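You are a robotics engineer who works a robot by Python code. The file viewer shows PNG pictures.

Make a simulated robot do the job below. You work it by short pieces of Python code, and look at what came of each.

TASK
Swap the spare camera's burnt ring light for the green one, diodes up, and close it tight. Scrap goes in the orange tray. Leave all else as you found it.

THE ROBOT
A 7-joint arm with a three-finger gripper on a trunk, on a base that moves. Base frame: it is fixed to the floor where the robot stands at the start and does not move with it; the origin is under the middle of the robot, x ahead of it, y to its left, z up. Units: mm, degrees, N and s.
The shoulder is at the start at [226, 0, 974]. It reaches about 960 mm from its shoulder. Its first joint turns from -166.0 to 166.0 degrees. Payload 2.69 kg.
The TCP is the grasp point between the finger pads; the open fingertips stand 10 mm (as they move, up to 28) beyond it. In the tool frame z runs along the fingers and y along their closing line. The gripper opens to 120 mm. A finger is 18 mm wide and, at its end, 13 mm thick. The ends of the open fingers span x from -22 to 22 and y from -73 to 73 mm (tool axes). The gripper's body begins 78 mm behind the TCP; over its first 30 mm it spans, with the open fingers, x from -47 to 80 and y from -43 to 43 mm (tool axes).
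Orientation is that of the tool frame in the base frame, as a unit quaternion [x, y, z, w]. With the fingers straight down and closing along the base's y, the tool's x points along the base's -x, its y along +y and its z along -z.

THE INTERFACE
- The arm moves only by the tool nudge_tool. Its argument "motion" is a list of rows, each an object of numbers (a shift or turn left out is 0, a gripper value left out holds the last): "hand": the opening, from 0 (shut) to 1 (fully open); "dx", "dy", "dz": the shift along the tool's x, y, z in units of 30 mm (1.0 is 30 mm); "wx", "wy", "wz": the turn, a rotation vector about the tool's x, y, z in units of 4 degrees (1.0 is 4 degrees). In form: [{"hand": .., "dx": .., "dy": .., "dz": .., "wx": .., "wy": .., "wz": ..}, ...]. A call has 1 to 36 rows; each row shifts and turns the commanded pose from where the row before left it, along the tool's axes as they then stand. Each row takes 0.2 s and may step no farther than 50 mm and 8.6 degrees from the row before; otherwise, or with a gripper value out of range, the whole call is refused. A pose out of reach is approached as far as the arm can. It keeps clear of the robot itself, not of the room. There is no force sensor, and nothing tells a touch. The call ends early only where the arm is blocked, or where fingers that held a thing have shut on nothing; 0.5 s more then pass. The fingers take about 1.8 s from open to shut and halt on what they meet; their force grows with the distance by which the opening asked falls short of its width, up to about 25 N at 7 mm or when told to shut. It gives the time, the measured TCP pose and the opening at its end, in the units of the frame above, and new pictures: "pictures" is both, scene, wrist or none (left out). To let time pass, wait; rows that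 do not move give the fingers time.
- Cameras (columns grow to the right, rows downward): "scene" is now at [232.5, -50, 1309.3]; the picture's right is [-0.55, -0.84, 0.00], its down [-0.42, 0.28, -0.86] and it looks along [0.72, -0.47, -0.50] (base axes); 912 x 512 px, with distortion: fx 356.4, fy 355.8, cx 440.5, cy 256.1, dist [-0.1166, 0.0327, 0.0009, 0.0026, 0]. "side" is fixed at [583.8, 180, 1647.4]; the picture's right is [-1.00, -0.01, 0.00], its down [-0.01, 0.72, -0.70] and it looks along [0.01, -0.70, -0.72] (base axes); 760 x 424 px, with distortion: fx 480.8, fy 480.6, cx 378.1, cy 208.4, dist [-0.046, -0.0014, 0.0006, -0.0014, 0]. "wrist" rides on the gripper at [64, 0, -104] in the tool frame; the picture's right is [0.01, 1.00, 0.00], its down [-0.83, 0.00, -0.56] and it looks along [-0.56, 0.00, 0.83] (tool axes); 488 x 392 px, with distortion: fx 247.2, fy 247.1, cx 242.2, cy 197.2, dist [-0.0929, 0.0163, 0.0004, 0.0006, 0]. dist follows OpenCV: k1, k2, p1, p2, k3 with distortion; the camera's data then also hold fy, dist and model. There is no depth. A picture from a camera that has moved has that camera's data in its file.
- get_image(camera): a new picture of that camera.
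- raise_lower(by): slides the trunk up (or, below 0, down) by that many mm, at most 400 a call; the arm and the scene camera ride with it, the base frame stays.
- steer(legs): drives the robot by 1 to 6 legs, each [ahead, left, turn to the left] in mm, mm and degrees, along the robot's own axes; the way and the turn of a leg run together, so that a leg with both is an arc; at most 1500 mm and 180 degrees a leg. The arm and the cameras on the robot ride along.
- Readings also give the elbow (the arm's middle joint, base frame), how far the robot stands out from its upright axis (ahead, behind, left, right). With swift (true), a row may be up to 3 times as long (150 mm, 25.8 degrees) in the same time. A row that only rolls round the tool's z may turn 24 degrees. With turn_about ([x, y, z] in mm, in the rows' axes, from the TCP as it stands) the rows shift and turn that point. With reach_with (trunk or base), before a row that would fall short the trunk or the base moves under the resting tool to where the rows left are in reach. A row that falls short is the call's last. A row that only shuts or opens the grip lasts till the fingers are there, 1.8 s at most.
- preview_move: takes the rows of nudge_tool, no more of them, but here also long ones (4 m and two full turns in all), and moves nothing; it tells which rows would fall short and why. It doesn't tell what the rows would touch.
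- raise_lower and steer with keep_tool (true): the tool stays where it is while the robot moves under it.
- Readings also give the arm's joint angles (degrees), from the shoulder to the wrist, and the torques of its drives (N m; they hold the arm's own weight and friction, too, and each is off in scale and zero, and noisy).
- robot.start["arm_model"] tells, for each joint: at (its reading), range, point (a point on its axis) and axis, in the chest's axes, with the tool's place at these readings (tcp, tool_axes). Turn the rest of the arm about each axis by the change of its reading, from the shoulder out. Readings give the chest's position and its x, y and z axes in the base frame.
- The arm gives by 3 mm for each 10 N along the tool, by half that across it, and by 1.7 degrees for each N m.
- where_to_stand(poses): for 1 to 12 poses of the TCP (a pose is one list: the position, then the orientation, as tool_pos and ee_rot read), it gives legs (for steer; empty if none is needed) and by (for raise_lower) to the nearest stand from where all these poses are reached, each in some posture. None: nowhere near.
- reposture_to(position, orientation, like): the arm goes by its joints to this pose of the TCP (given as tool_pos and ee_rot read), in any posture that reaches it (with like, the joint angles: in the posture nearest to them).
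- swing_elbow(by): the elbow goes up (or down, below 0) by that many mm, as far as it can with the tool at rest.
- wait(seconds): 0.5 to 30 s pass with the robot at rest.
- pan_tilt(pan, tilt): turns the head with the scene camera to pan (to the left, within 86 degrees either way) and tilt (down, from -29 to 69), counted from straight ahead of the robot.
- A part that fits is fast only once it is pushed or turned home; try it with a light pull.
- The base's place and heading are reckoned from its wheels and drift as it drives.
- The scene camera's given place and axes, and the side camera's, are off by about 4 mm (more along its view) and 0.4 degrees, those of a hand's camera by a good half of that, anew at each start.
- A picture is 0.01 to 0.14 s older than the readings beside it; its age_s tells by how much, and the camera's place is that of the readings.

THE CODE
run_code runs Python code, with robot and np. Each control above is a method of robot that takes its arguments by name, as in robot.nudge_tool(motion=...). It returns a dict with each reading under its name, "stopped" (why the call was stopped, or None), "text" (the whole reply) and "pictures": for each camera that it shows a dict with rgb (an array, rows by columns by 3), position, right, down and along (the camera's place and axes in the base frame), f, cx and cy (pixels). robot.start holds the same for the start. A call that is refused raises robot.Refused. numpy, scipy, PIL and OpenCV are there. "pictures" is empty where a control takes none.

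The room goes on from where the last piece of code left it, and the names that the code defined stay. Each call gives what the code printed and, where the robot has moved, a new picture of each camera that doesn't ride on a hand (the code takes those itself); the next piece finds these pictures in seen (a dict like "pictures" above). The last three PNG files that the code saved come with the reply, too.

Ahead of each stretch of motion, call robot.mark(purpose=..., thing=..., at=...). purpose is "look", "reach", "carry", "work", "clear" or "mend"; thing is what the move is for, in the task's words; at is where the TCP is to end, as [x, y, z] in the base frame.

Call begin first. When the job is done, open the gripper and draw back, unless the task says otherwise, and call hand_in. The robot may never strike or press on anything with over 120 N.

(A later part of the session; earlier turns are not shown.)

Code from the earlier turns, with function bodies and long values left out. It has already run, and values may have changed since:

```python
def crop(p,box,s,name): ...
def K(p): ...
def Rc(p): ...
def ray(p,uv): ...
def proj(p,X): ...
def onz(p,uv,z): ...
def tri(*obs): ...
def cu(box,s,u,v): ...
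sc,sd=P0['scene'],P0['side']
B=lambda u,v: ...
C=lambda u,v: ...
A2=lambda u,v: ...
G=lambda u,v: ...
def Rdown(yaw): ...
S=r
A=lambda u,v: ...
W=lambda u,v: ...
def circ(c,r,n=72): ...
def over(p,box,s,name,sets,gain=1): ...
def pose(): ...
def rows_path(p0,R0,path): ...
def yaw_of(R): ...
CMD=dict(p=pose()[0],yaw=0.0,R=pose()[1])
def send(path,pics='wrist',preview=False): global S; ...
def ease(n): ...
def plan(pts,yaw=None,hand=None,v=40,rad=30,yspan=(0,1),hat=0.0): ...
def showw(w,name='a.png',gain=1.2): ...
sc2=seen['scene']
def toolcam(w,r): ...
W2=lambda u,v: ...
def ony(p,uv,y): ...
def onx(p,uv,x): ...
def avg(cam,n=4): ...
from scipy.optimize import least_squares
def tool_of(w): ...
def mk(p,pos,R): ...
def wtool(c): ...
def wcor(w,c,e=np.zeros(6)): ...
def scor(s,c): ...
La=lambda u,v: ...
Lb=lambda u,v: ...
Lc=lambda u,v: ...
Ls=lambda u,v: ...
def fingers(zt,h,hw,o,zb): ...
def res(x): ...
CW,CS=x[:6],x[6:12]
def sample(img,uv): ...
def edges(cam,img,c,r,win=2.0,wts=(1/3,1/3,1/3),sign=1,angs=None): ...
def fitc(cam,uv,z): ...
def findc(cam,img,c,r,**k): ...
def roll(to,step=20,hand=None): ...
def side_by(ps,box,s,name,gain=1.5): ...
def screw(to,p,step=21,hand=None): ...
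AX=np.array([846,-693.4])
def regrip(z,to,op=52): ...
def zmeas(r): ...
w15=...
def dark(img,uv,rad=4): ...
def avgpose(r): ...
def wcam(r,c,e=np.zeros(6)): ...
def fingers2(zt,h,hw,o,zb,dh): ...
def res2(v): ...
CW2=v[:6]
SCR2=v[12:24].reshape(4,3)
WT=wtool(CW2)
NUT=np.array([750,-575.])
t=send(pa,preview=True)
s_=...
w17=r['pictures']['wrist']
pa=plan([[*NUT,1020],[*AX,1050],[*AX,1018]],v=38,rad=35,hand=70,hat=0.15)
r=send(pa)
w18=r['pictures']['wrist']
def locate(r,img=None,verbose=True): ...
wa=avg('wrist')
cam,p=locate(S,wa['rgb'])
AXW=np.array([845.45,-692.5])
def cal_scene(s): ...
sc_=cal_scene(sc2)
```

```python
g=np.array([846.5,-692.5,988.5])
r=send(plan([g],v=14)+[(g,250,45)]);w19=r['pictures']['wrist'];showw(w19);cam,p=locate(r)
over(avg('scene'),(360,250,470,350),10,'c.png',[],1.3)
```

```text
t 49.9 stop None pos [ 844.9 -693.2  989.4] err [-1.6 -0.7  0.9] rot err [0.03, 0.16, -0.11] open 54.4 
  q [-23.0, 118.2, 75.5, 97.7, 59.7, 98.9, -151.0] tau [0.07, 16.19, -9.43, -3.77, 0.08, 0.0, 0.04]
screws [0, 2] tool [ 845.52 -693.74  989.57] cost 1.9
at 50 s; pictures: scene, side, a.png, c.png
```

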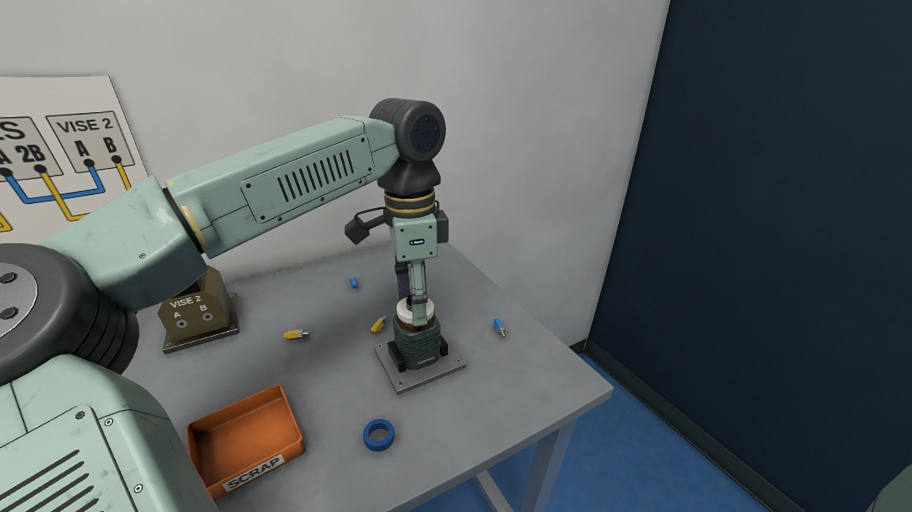

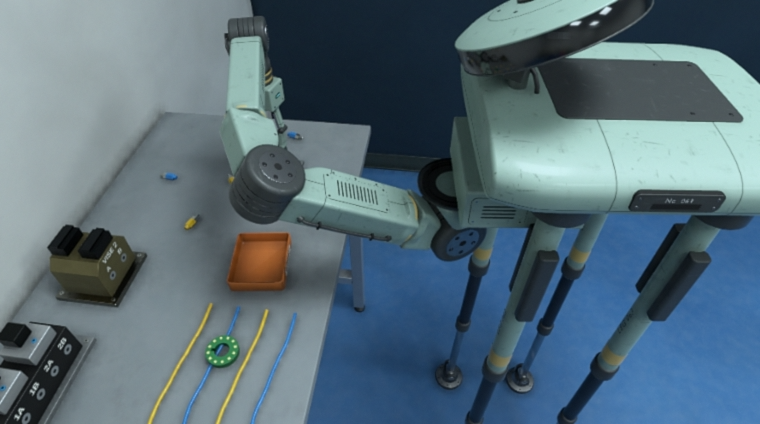

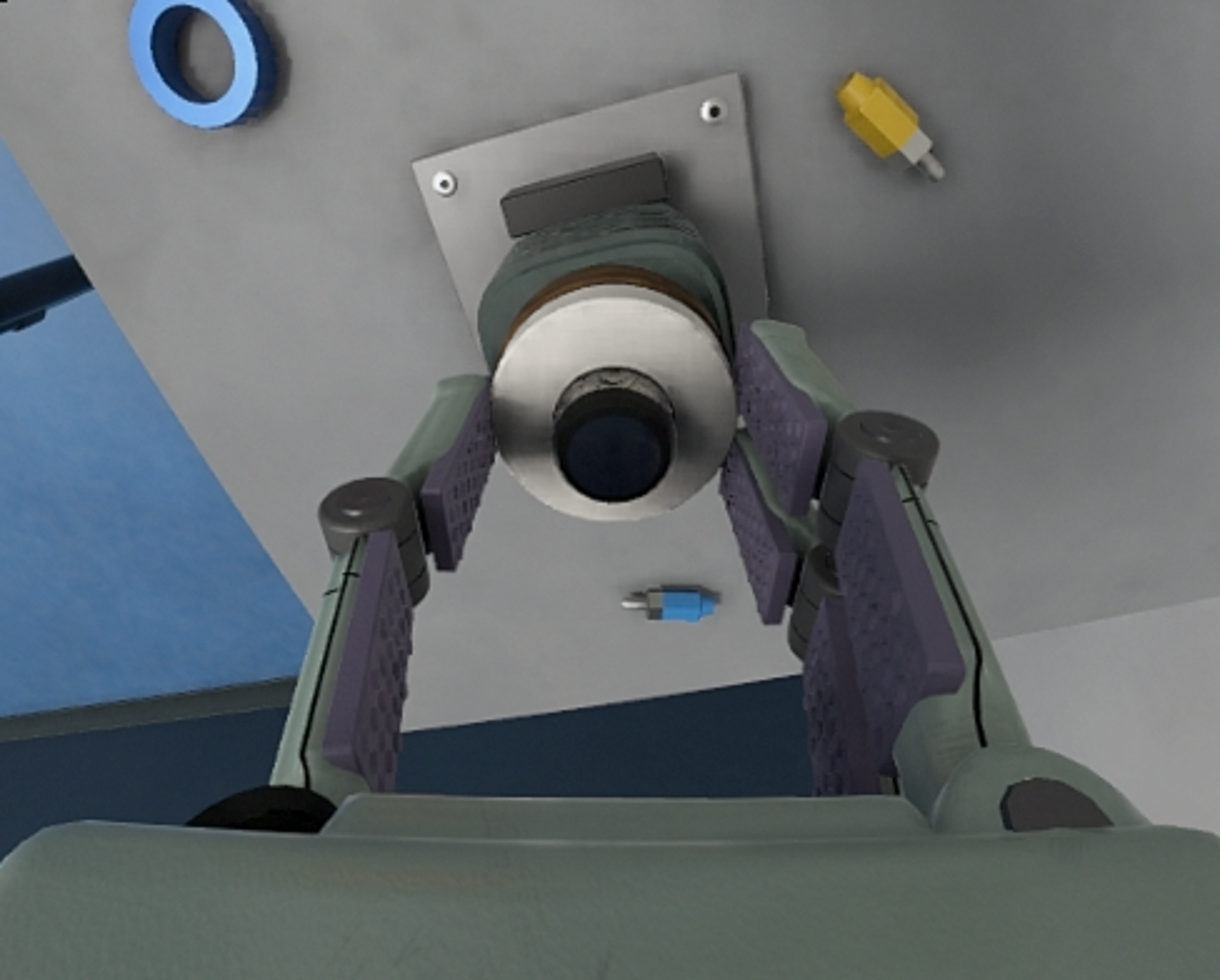

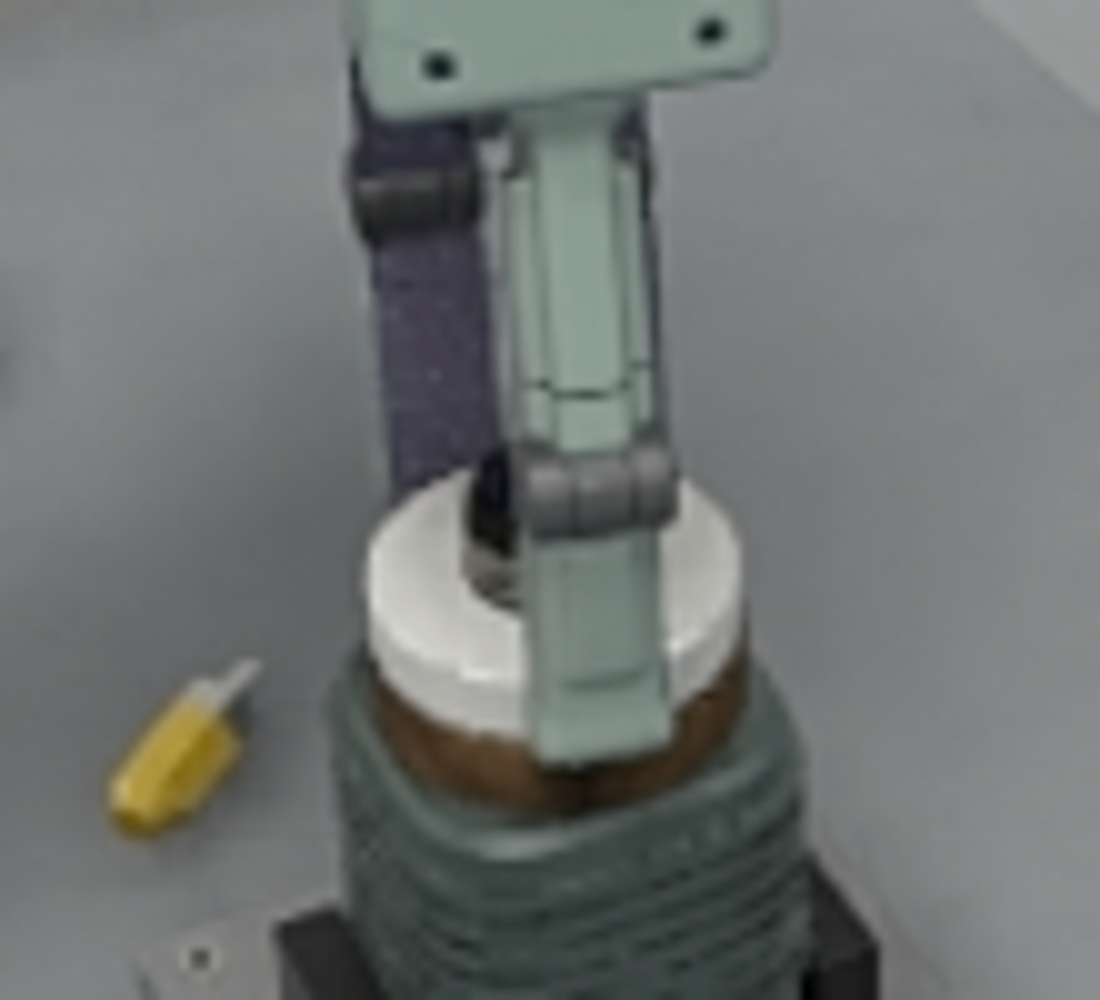

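```python
DIF=np.array([855,-556.])
robot.mark(purpose='carry',thing="white diffuser",at=[*DIF,891])
r=send(plan([[846.2,-693,1030]],v=13));w20=r['pictures']['wrist'];showw(w20,'c.png');cam,p=locate(r)
if not r['stopped'] and abs(p[2]-1030)<3 and r['opening']>52:
    pa=plan([[846.2,-693,1045],[*DIF,1030],[*DIF,900]],v=34,rad=30)+[(np.array([*DIF,z]),250,None) for z in (894.5,891.5,890.3)]
    r=send(pa);w21=r['pictures']['wrist'];showw(w21);print(tool_of(w21)[0])
    s_=avg('scene');over(s_,(385,280,450,345),15,'b.png',[],1.7)
```

```text
t 51.1 stop None pos [ 845.4 -694.4 1030.6] err [-0.8 -1.4  0.6] rot err [-0.07, 0.09, -0.27] open 54.4 
  q [-21.9, 121.2, 73.5, 92.7, 57.1, 102.5, -149.2] tau [0.56, 16.36, -9.22, -4.21, 0.06, 0.05, 0.11]
screws [0, 2, 3] tool [ 845.71 -694.74 1029.84] cost 3.3
t 53.7 stop None pos [ 856.9 -556.6  891.3] err [ 1.9 -0.6  1. ] rot err [-0.16, 0.03, -0.11] open 54.4 
  q [-44.9, 106.2, 75.8, 115.9, 69.1, 95.1, -144.1] tau [-0.01, 14.27, -8.33, -1.36, -0.27, -0.06, -0.06]
[ 855.86 -557.67  891.5 ]
at 54 s; pictures: scene, side, c.png, a.png, b.png
```

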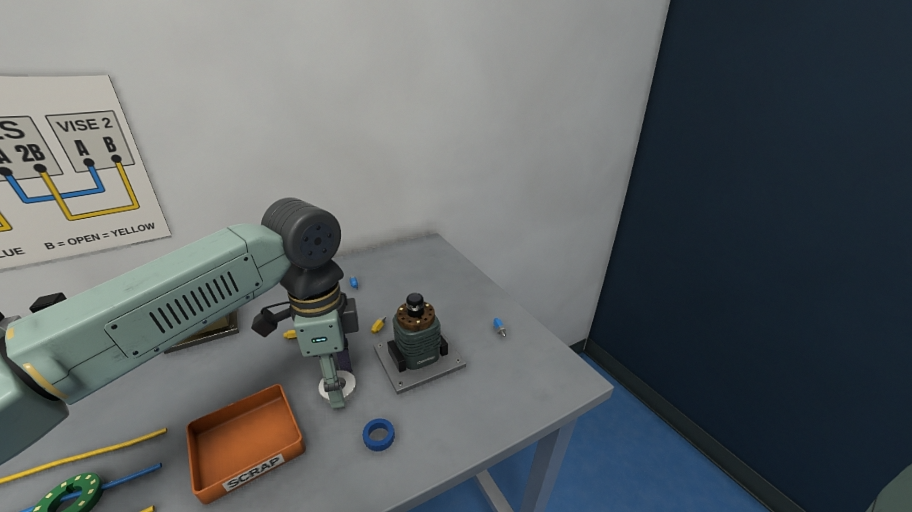

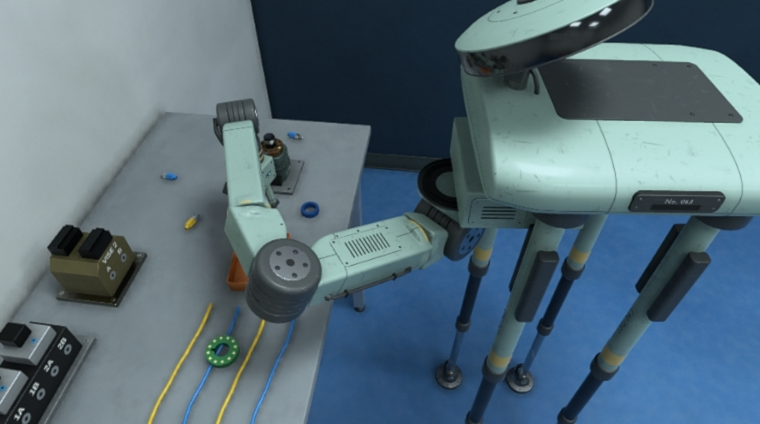

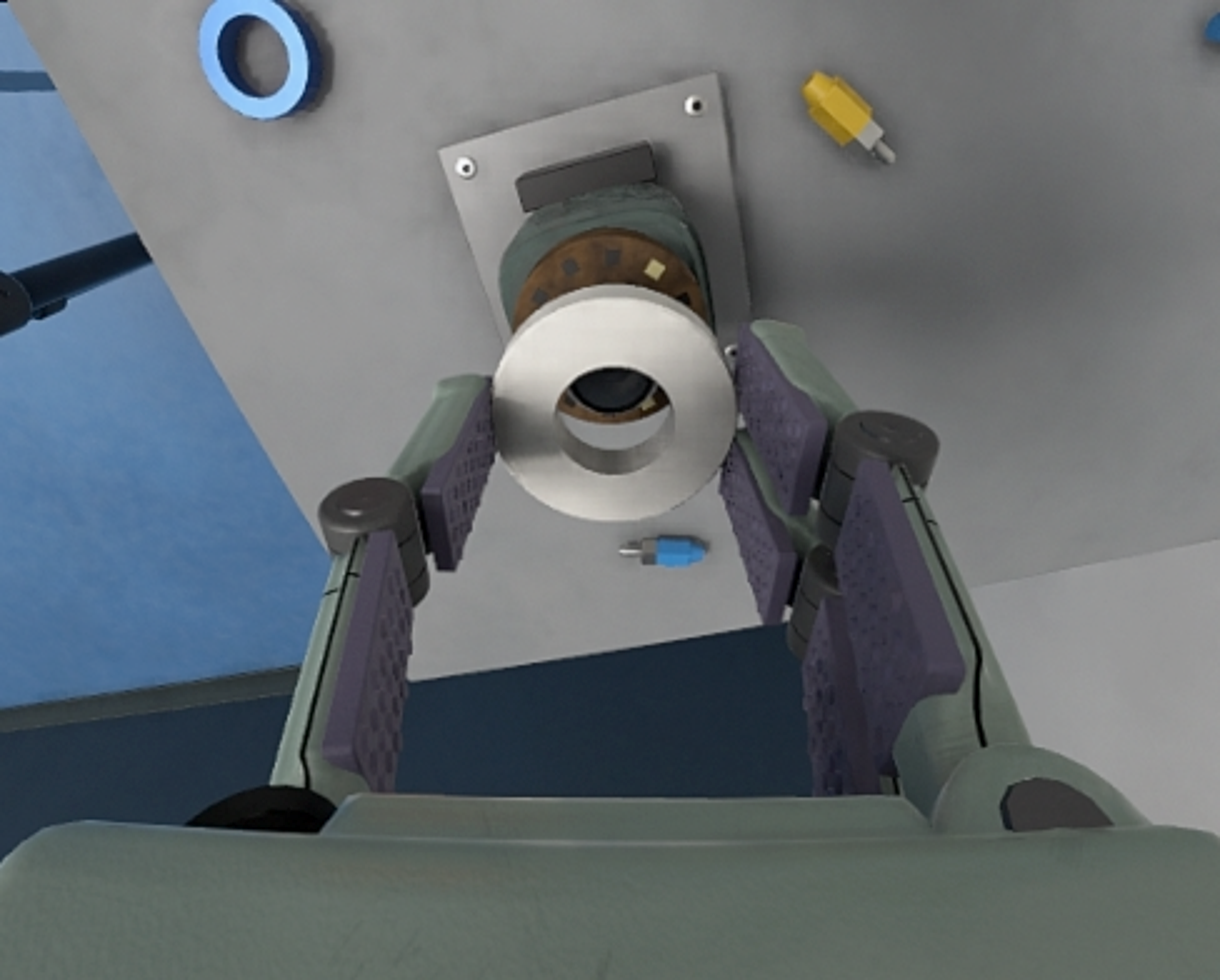

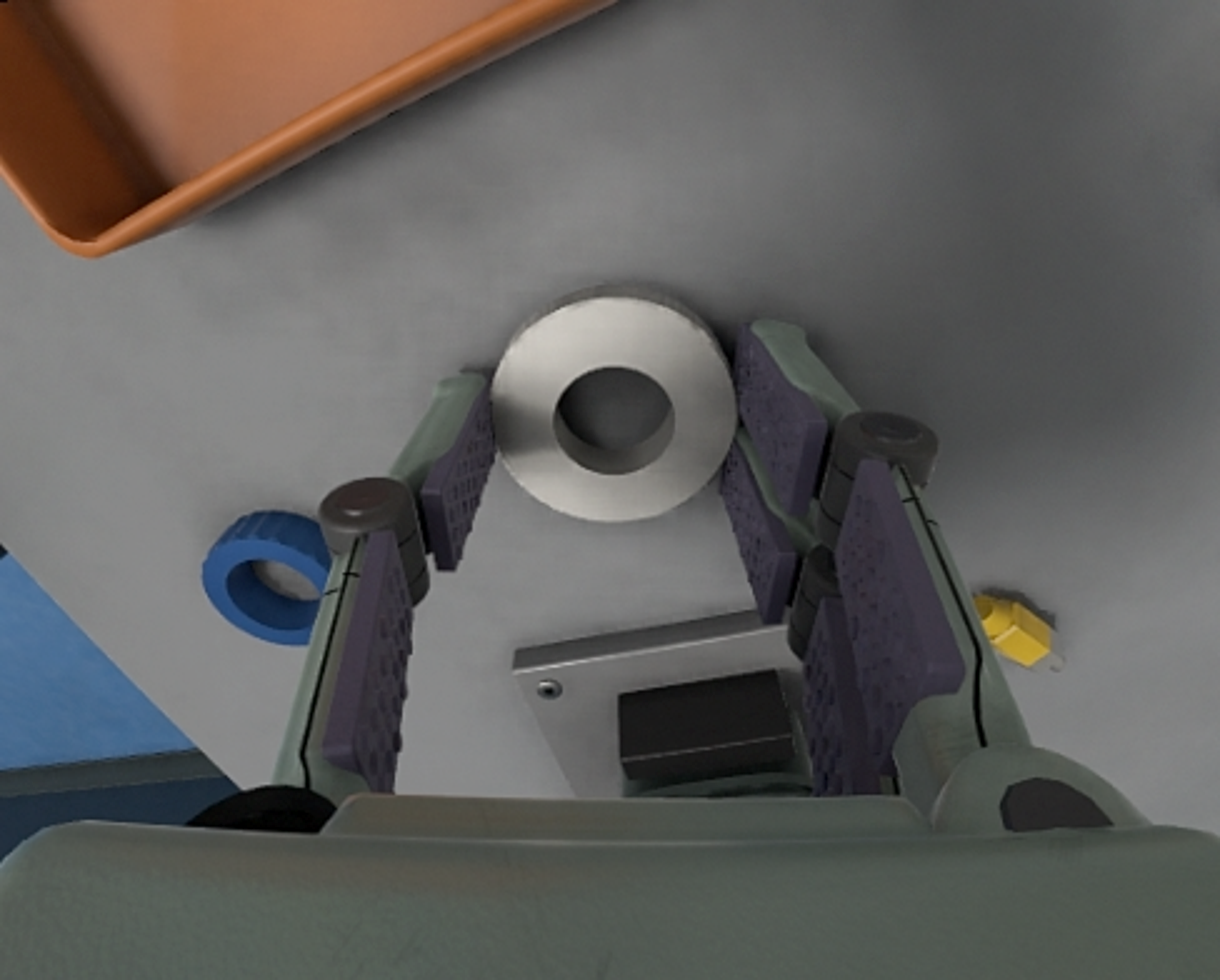

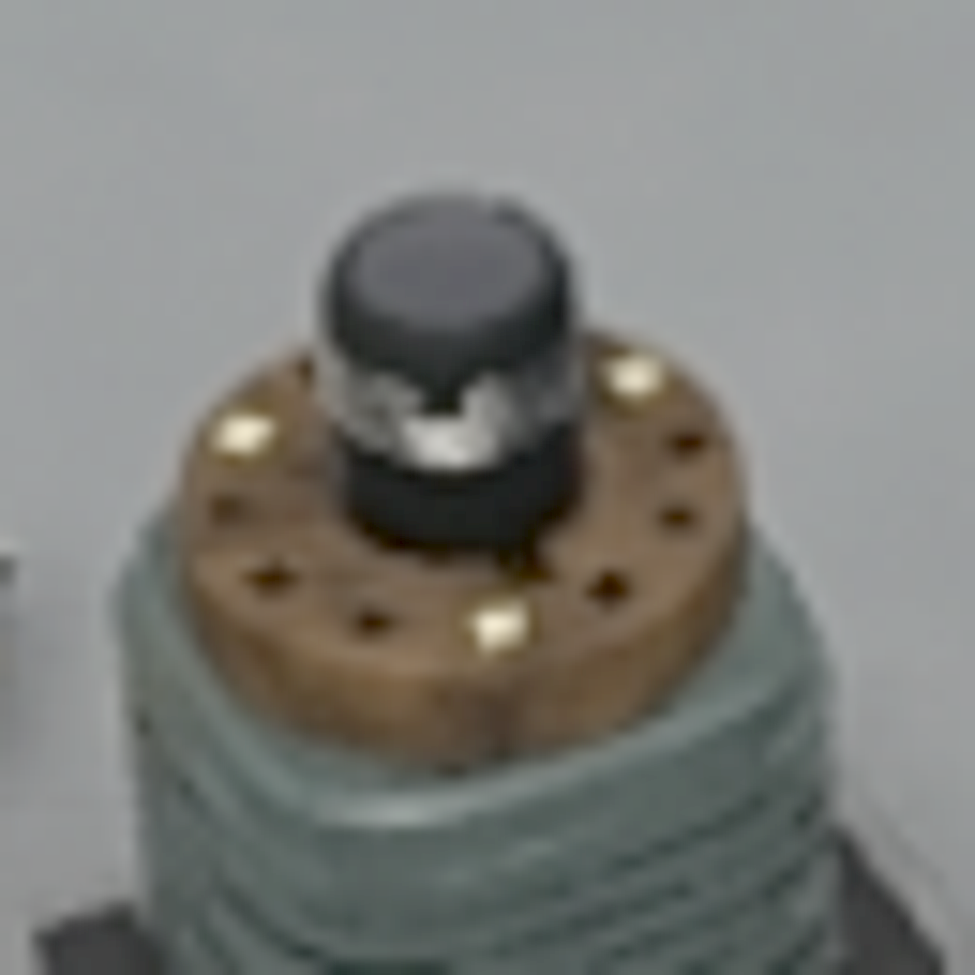

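```python
sc_burnt=s_
print(findc(WT,w21['rgb'],[1,0,19.5],13.5,wts=(1/3,1/3,1/3))[:3])
robot.mark(purpose='clear',thing="white diffuser",at=[*DIF,1000])
r=send([(CMD['p'],250,70)]);w22=r['pictures']['wrist']
print(findc(WT,w22['rgb'],[1,0,19.5],13.5)[:3])
robot.mark(purpose='reach',thing="burnt ring light",at=[*AX,977])
r=send(plan([[*DIF,1025],[*AX,1048],[846.3,-692.7,1008]],v=38,rad=35));w23=r['pictures']['wrist'];showw(w23)
wa=avg('wrist');camB,p=locate(r,wa['rgb'])
over(camB,(190,85,305,190),10,'b.png',[circ([*AXW,985],9.5),circ([*AXW,958.5],28.5),circ([*AXW,946.5],28.5)],1.6)
```

```text
(array([ 0.87, -0.04, 19.5 ]), np.float64(13.522469605799508), np.float64(0.004651049465182133))
t 54.5 stop None pos [ 855.3 -556.3  888.8] err [ 0.3 -0.3 -1.5] rot err [-0.16, 0.03, -0.11] open 70.3 
  q [-45.1, 106.1, 75.9, 116.2, 69.3, 94.9, -144.2] tau [-0.04, 15.32, -9.96, -2.88, 0.05, 0.04, 0.0]
(array([-0.45,  0.38, 19.5 ]), np.float64(13.777590178811536), np.float64(0.08954087054086823))
t 57.0 stop None pos [ 846.3 -694.2 1008.5] err [ 0.  -1.5  0.5] rot err [-0.16, 0.03, -0.11] open 70.3 
  q [-22.5, 119.5, 74.4, 95.4, 58.6, 100.7, -150.3] tau [-0.34, 15.65, -9.59, -4.13, -0.01, -0.06, 0.09]
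screws [0, 2, 3] tool [ 846.03 -693.97 1008.57] cost 3.2
at 57 s; pictures: scene, side, a.png, b.png
```

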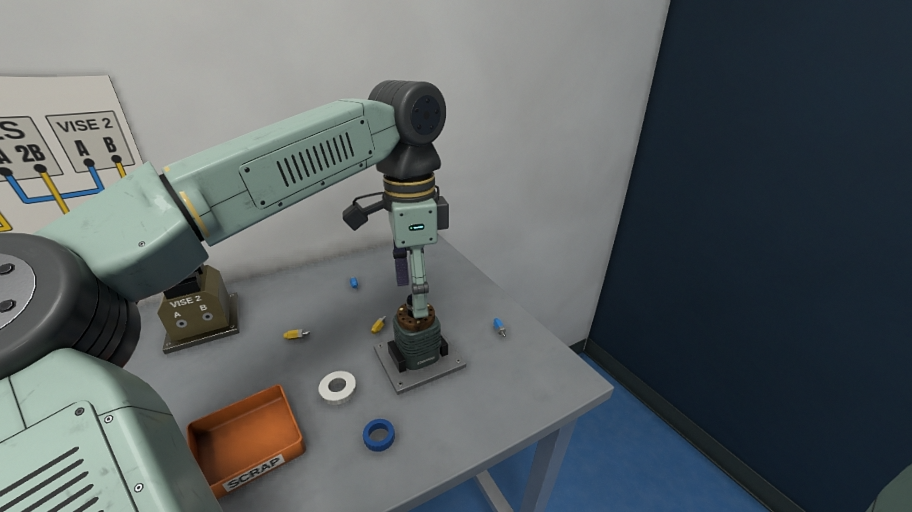

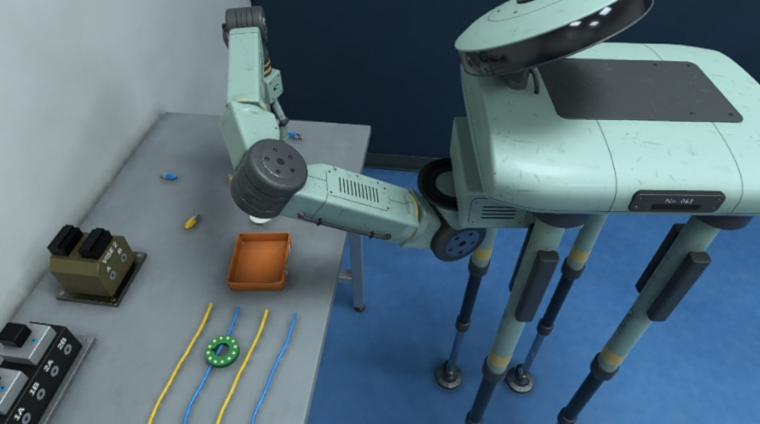

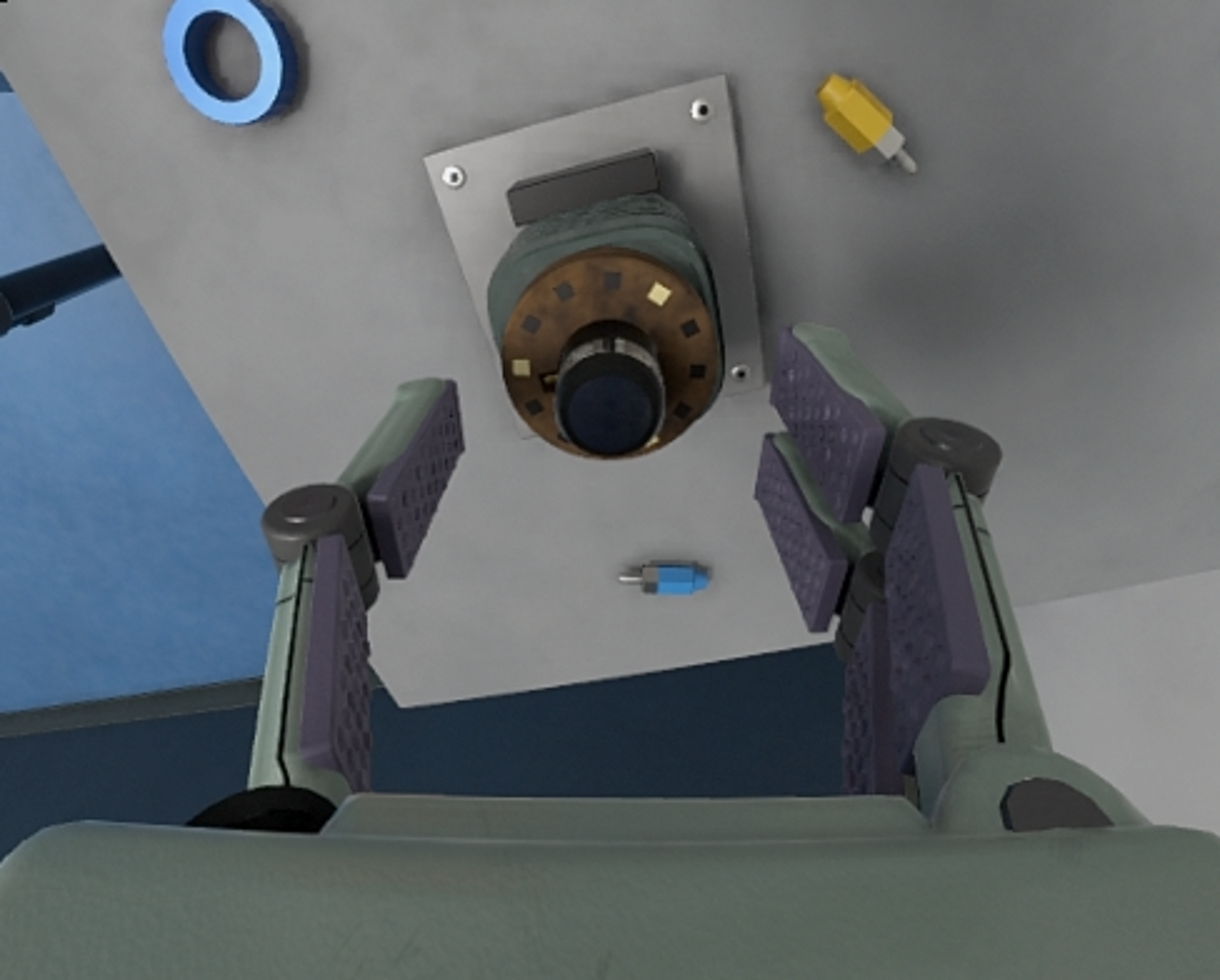

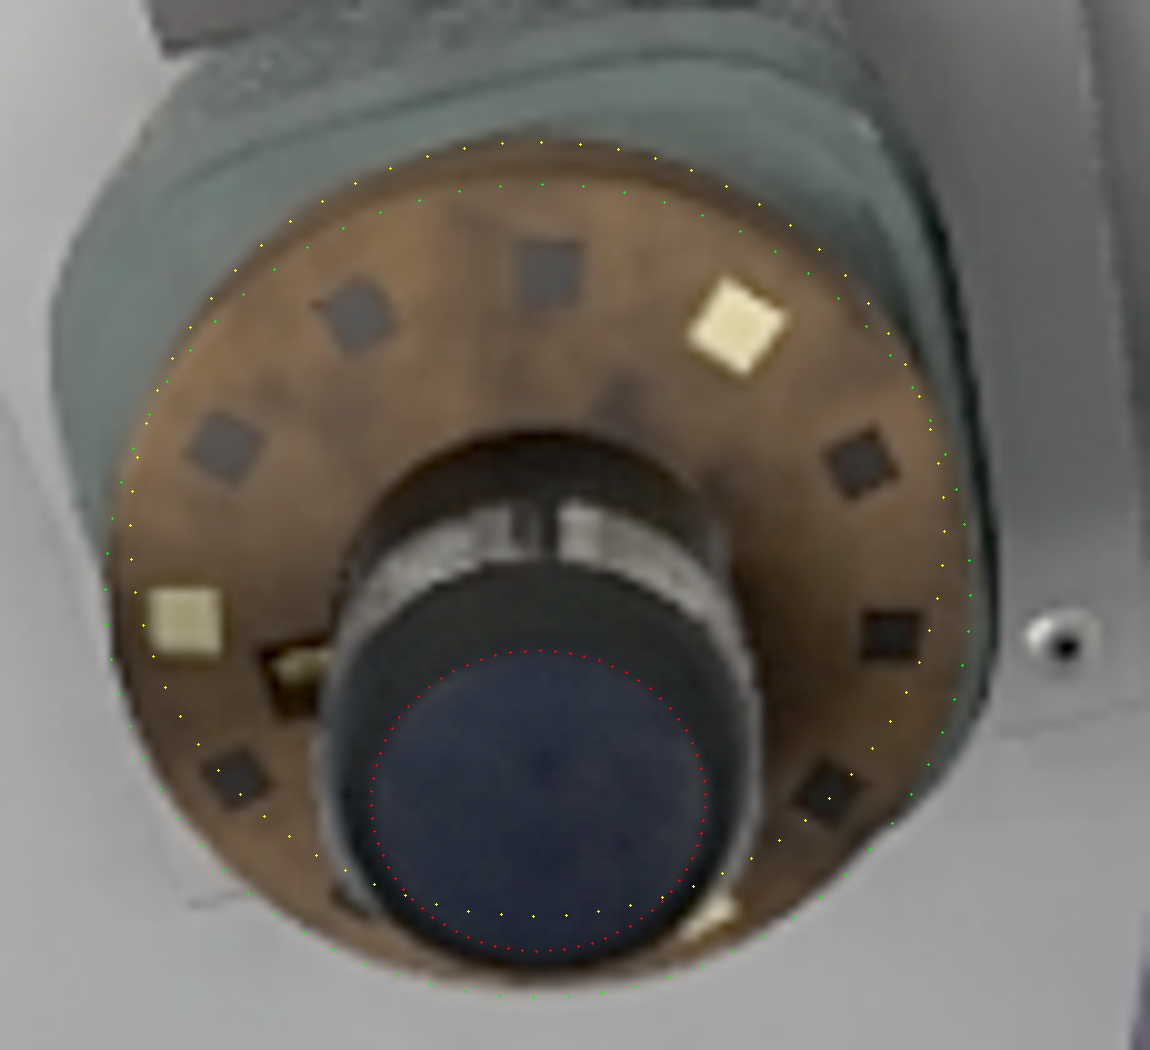

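```python
db=[(185,620),(225,448),(357,316),(547,272),(738,326),(862,463),(890,635),(828,792),(236,778)]
ib=np.array([0,1,2,3,4,5,6,7,11])
def ringfit(X,ang):
    z=X[:,0]+1j*X[:,1];Aa=np.c_[np.ones(len(z)),np.exp(1j*np.radians(ang))];c,k=np.linalg.lstsq(Aa,z,rcond=None)[0]
    return np.array([c.real,c.imag]),round(abs(k),3),round(np.degrees(np.angle(k)),2),round(np.abs(Aa@[c,k]-z).mean(),3)
for z in (957,958,959):
    X=np.array([onz(camB,cu((190,85),10,*q),z) for q in db]);print(z,ringfit(X,-15-30*ib))
print('plate dir',np.degrees(np.arctan2(*(SCR2[0]+SCR2[1]-SCR2[2]-SCR2[3])[1::-1])))
g=np.array([846.2,-692.7,976.0])
r=send(plan([g],v=14)+[(g,250,45)]);w24=r['pictures']['wrist'];showw(w24);camB2,pB=locate(r)
over(avg('scene'),(360,250,470,350),10,'c.png',[],1.3)
```

```text
957 (array([ 845.3, -693.1]), np.float64(23.592), np.float64(173.99), np.float64(0.103))
958 (array([ 845.44, -692.71]), np.float64(23.44), np.float64(173.99), np.float64(0.102))
959 (array([ 845.57, -692.32]), np.float64(23.288), np.float64(173.99), np.float64(0.102))
plate dir 174.1411549043521
t 58.7 stop None pos [ 844.9 -694.   976.2] err [-1.3 -1.3  0.2] rot err [-0.0, -0.0, -0.11] open 57.2 
  q [-23.1, 117.6, 76.5, 99.2, 60.3, 97.4, -151.6] tau [0.11, 15.81, -9.4, -3.97, -0.01, -0.01, 0.05]
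screws [0, 2] tool [ 844.73 -695.05  977.16] cost 2.8
at 59 s; pictures: scene, side, a.png, c.png
```

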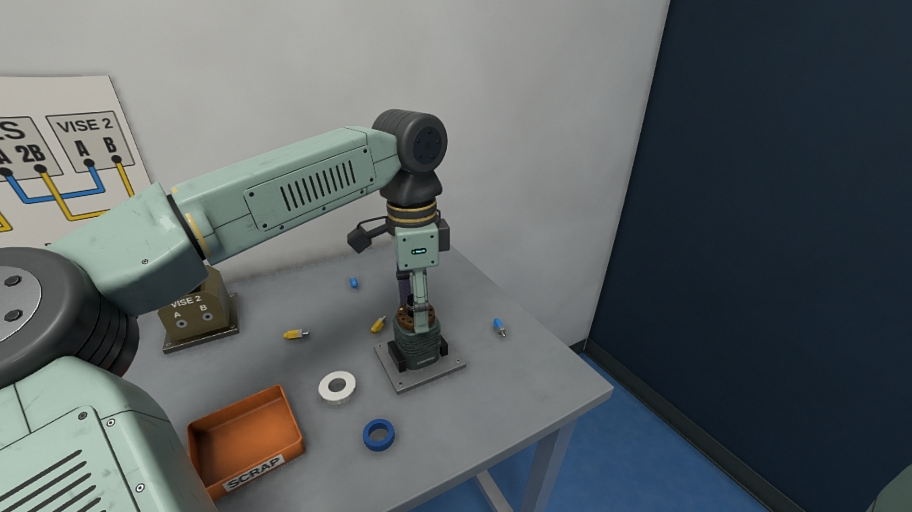

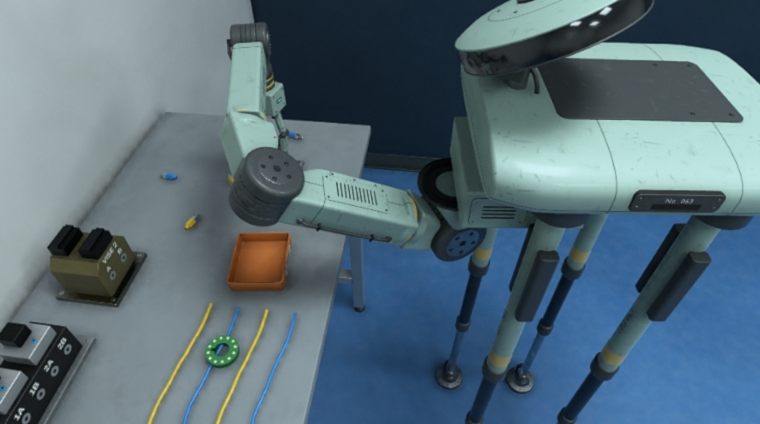

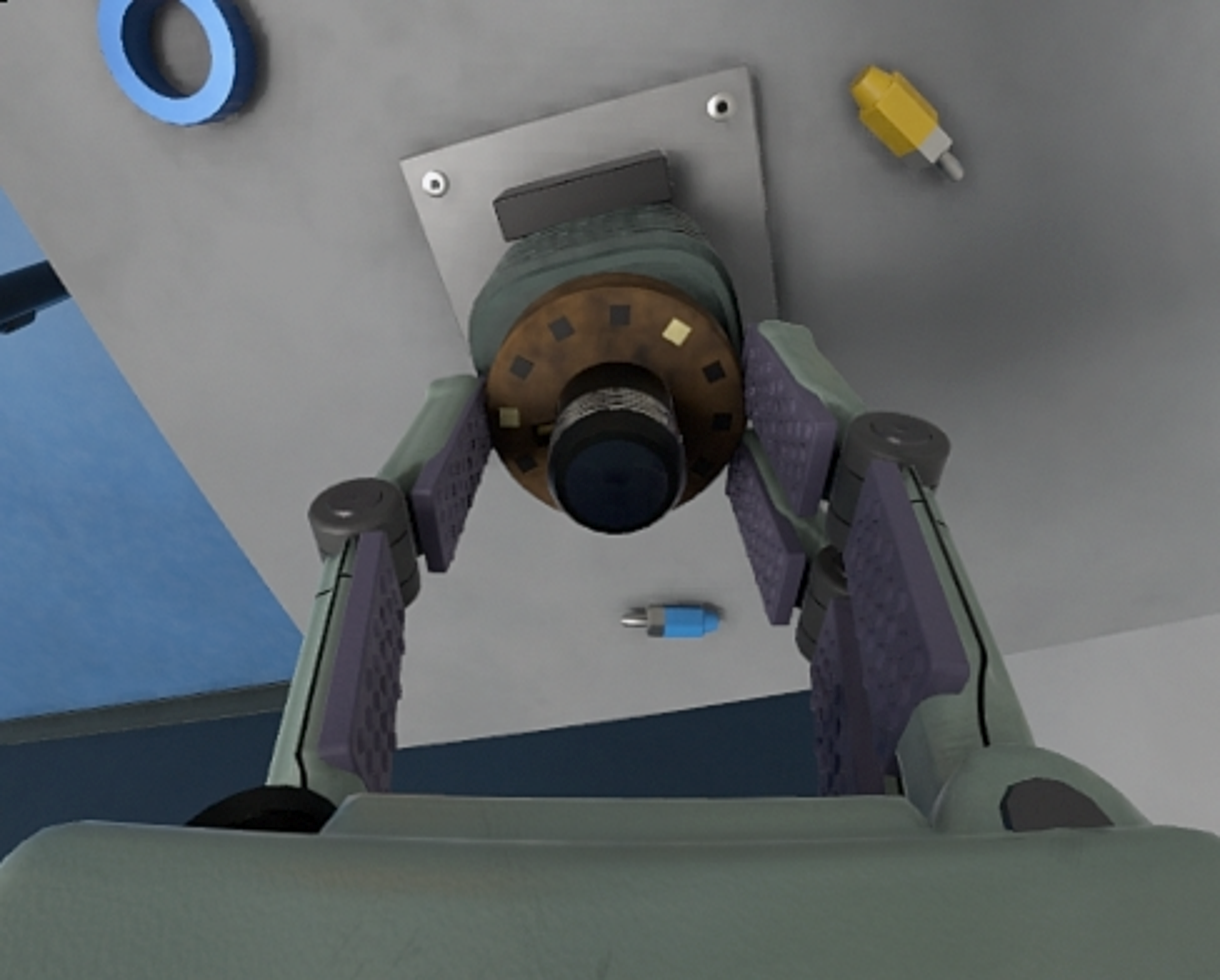

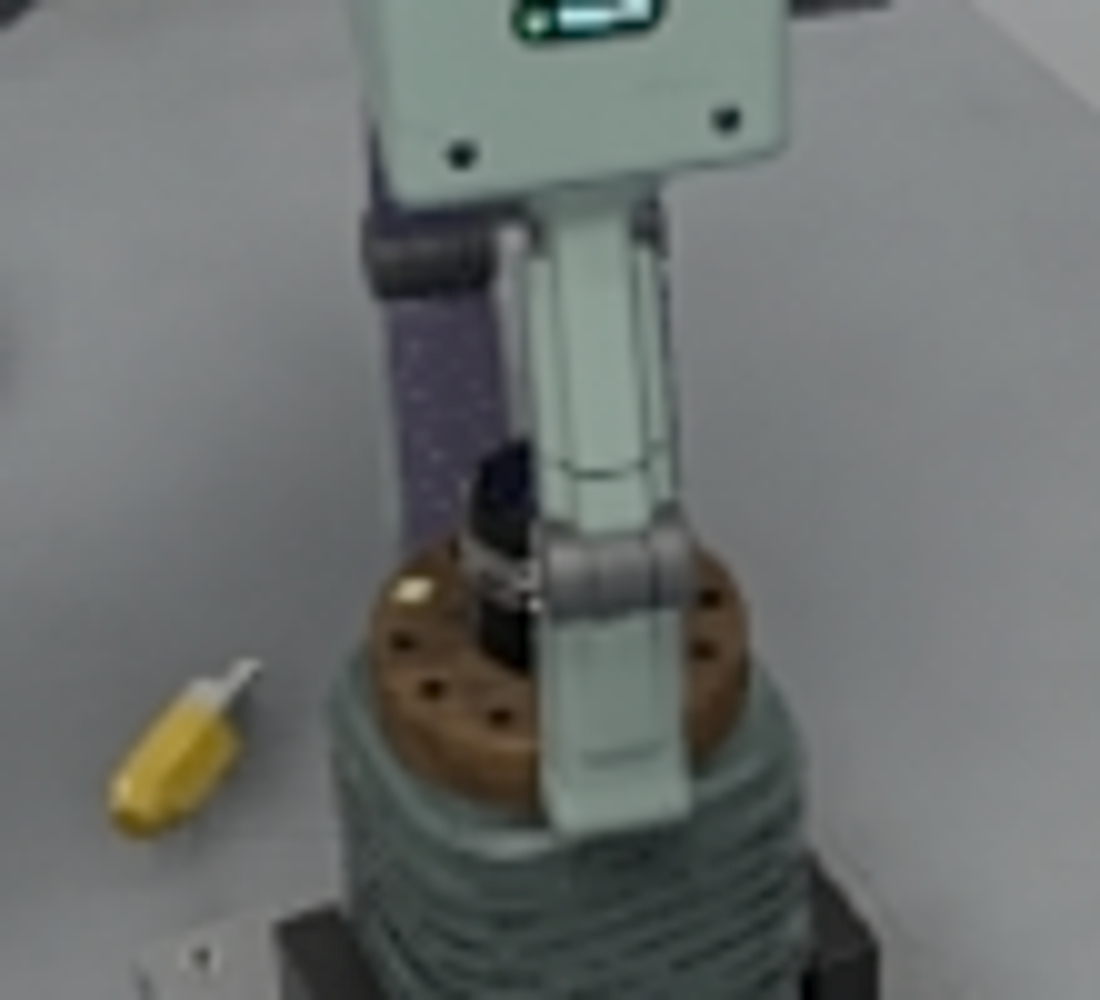

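```python
scB=cal_scene(sc_burnt)
TC=np.array([onz(scB,uv,888) for uv in [(187,425),(280,384),(304,437),(199,496)]]);print(TC);TR=TC.mean(0)[:2];print(TR)
robot.mark(purpose='carry',thing="burnt ring light",at=[*TR,894])
r=send(plan([[846,-693.5,1030]],v=13));w25=r['pictures']['wrist'];showw(w25,'c.png');cam,p=locate(r)
if not r['stopped'] and abs(p[2]-1030)<3 and r['opening']>54:
    pa=plan([[846,-693.5,1045],[*TR,1015],[*TR,905]],yaw=180,v=40,rad=45,yspan=(0.05,0.8))+[(np.array([*TR,z]),180,None) for z in (898,894.5,893)]
    if 'every row' in send(pa,preview=True) and np.hypot(*(TR-[830,-418]))<10:
        r=send(pa);w26=r['pictures']['wrist'];showw(w26);print(tool_of(w26)[0])
        s_=avg('scene');over(s_,(385,280,450,345),15,'b.png',[],1.7)
```

```text
[0, 1, 2] [ 3.07 -3.28 -3.51  0.13  0.05 -0.5 ]
[[ 881.74 -351.09  888.  ]
 [ 885.73 -479.81  888.  ]
 [ 781.15 -486.    888.  ]
 [ 770.89 -359.5   888.  ]]
[ 829.88 -419.1 ]
t 60.4 stop None pos [ 845.8 -693.4 1031.3] err [-0.2  0.1  1.3] rot err [-0.0, -0.0, -0.11] open 57.2 
  q [-21.8, 120.8, 73.2, 92.6, 57.5, 102.9, -149.5] tau [-0.45, 16.61, -9.52, -4.01, 0.05, -0.12, 0.01]
screws [0, 2] tool [ 845.92 -694.83 1031.11] cost 2.3
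15 every row is in reach
t 63.5 stop None pos [ 829.5 -420.7  894.9] err [-0.38 -1.6   1.9 ] rot err [-0.0, -0.11, 0.0] open 57.2 
  q [-68.4, 104.7, 71.5, 123.3, 67.4, 96.6, -58.9] tau [0.45, 13.69, -7.05, -2.27, 0.06, -0.05, -0.03]
[ 830.16 -418.38  894.35]
at 64 s; pictures: scene, side, c.png, a.png, b.png
```

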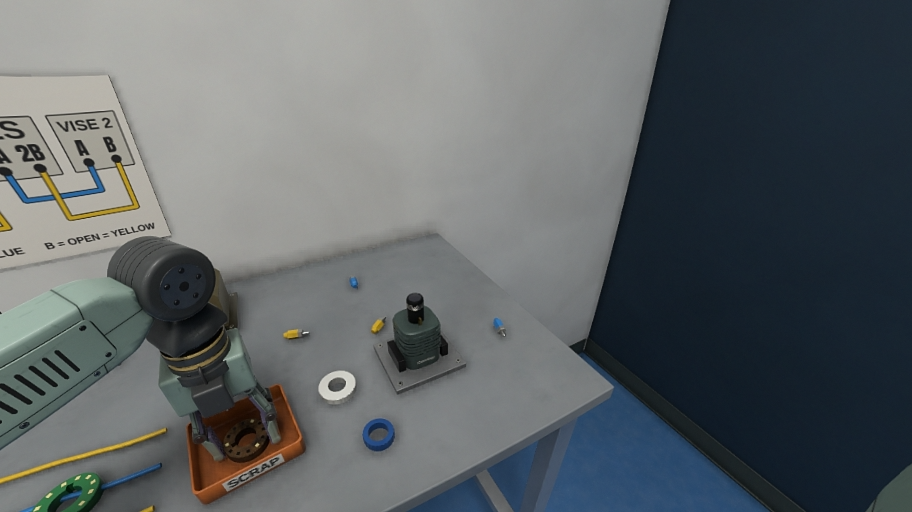

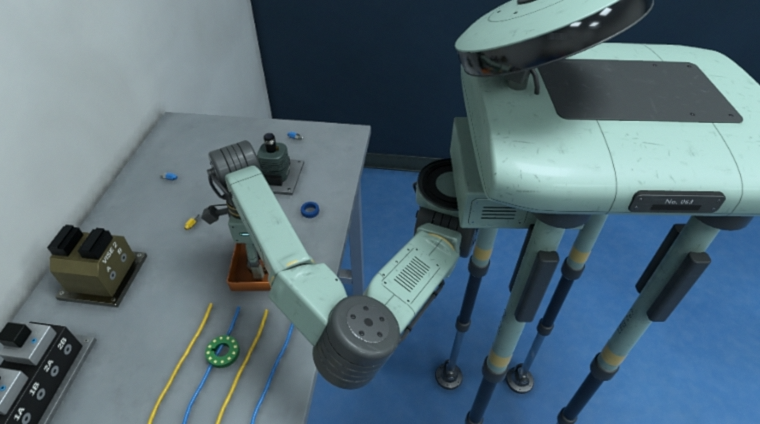

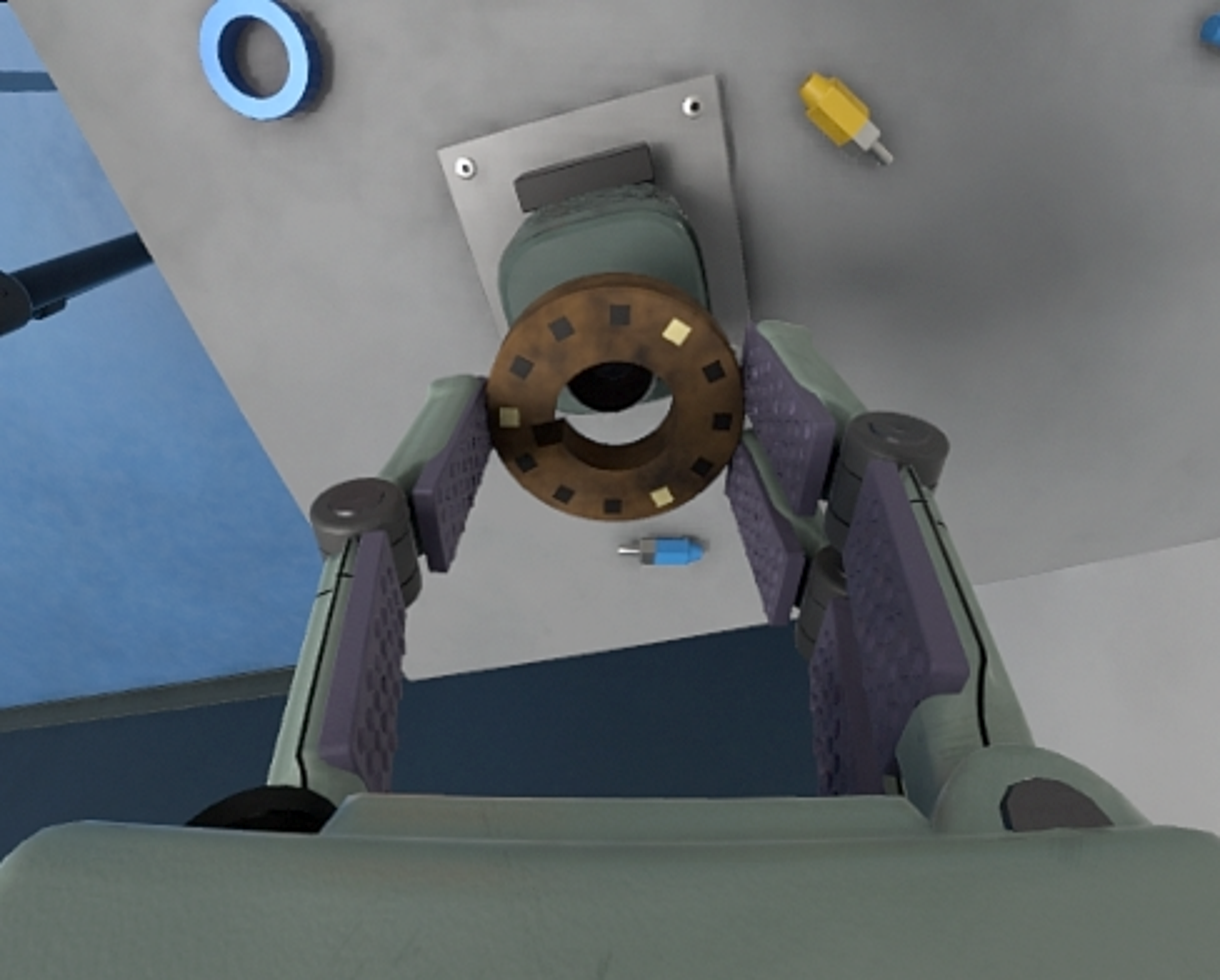

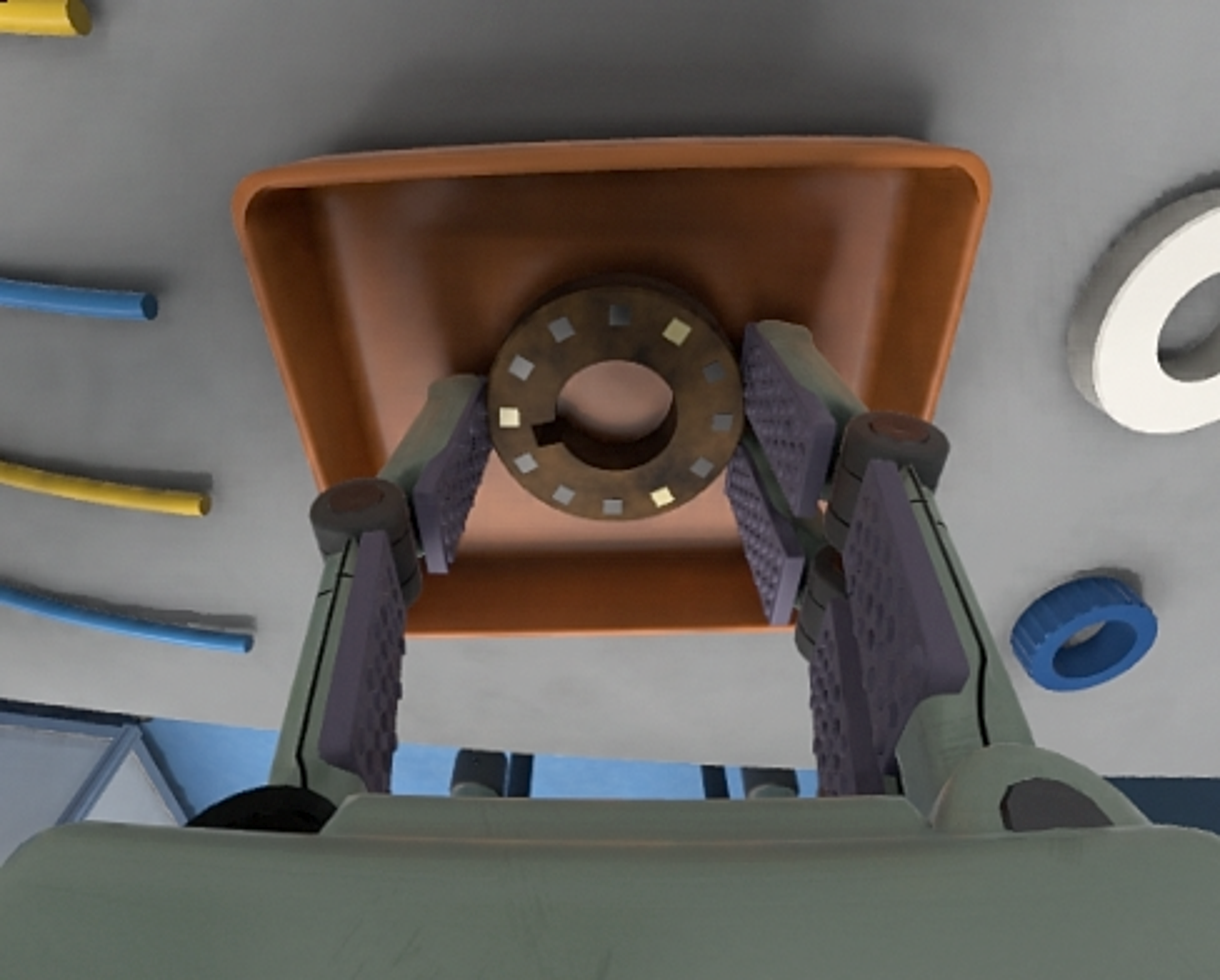

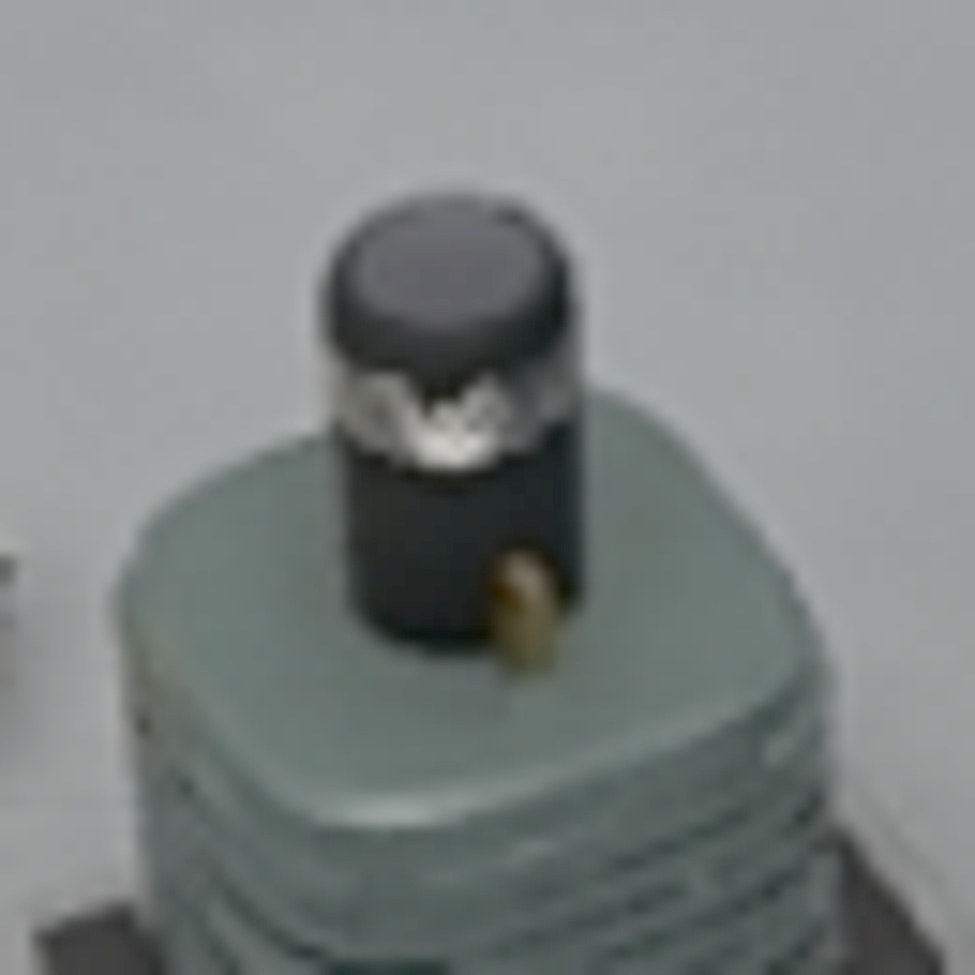

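```python
sc_bare=s_
GR=onz(scB,(69,497),873)[:2];print(GR, onz(sd,C(310,779)[1],873))
robot.mark(purpose='clear',thing="burnt ring light",at=[*TR,960])
r=send([(CMD['p'],180,70)])
GR=np.array([865.5,-223.])
robot.mark(purpose='reach',thing="green ring light",at=[*GR,891])
pa=plan([[*TR,975],[*GR,975],[*GR,925]],yaw=85,v=38,rad=45,yspan=(0.22,0.95))
if 'every row' in send(pa,preview=True):
    r=send(pa);w27=r['pictures']['wrist'];showw(w27);print(tool_of(w27)[0]);wa=avg('wrist')
    over(wa,(160,85,335,190),7,'b.png',[],1.4)
```

```text
[ 865.01 -221.24] [ 865.51 -225.37  873.  ]
t 64.3 stop None pos [ 829.1 -419.5  894.2] err [-0.78 -0.4   1.2 ] rot err [0.11, -0.11, 0.0] open 70.0 
  q [-68.4, 104.7, 71.7, 123.5, 67.6, 96.5, -58.9] tau [-0.05, 13.32, -9.48, -2.91, -0.05, -0.04, -0.04]
16 every row is in reach
t 67.9 stop None pos [ 867.8 -223.5  928. ] err [ 2.3 -0.5  3. ] rot err [-0.08, 0.08, -0.35] open 70.0 
  q [-82.9, 106.0, 73.8, 104.0, 70.1, 101.2, 69.8] tau [0.39, 17.04, -9.72, -2.6, -0.02, -0.09, 0.07]
[ 867.13 -223.07  926.09]
at 68 s; pictures: scene, side, a.png, b.png
```

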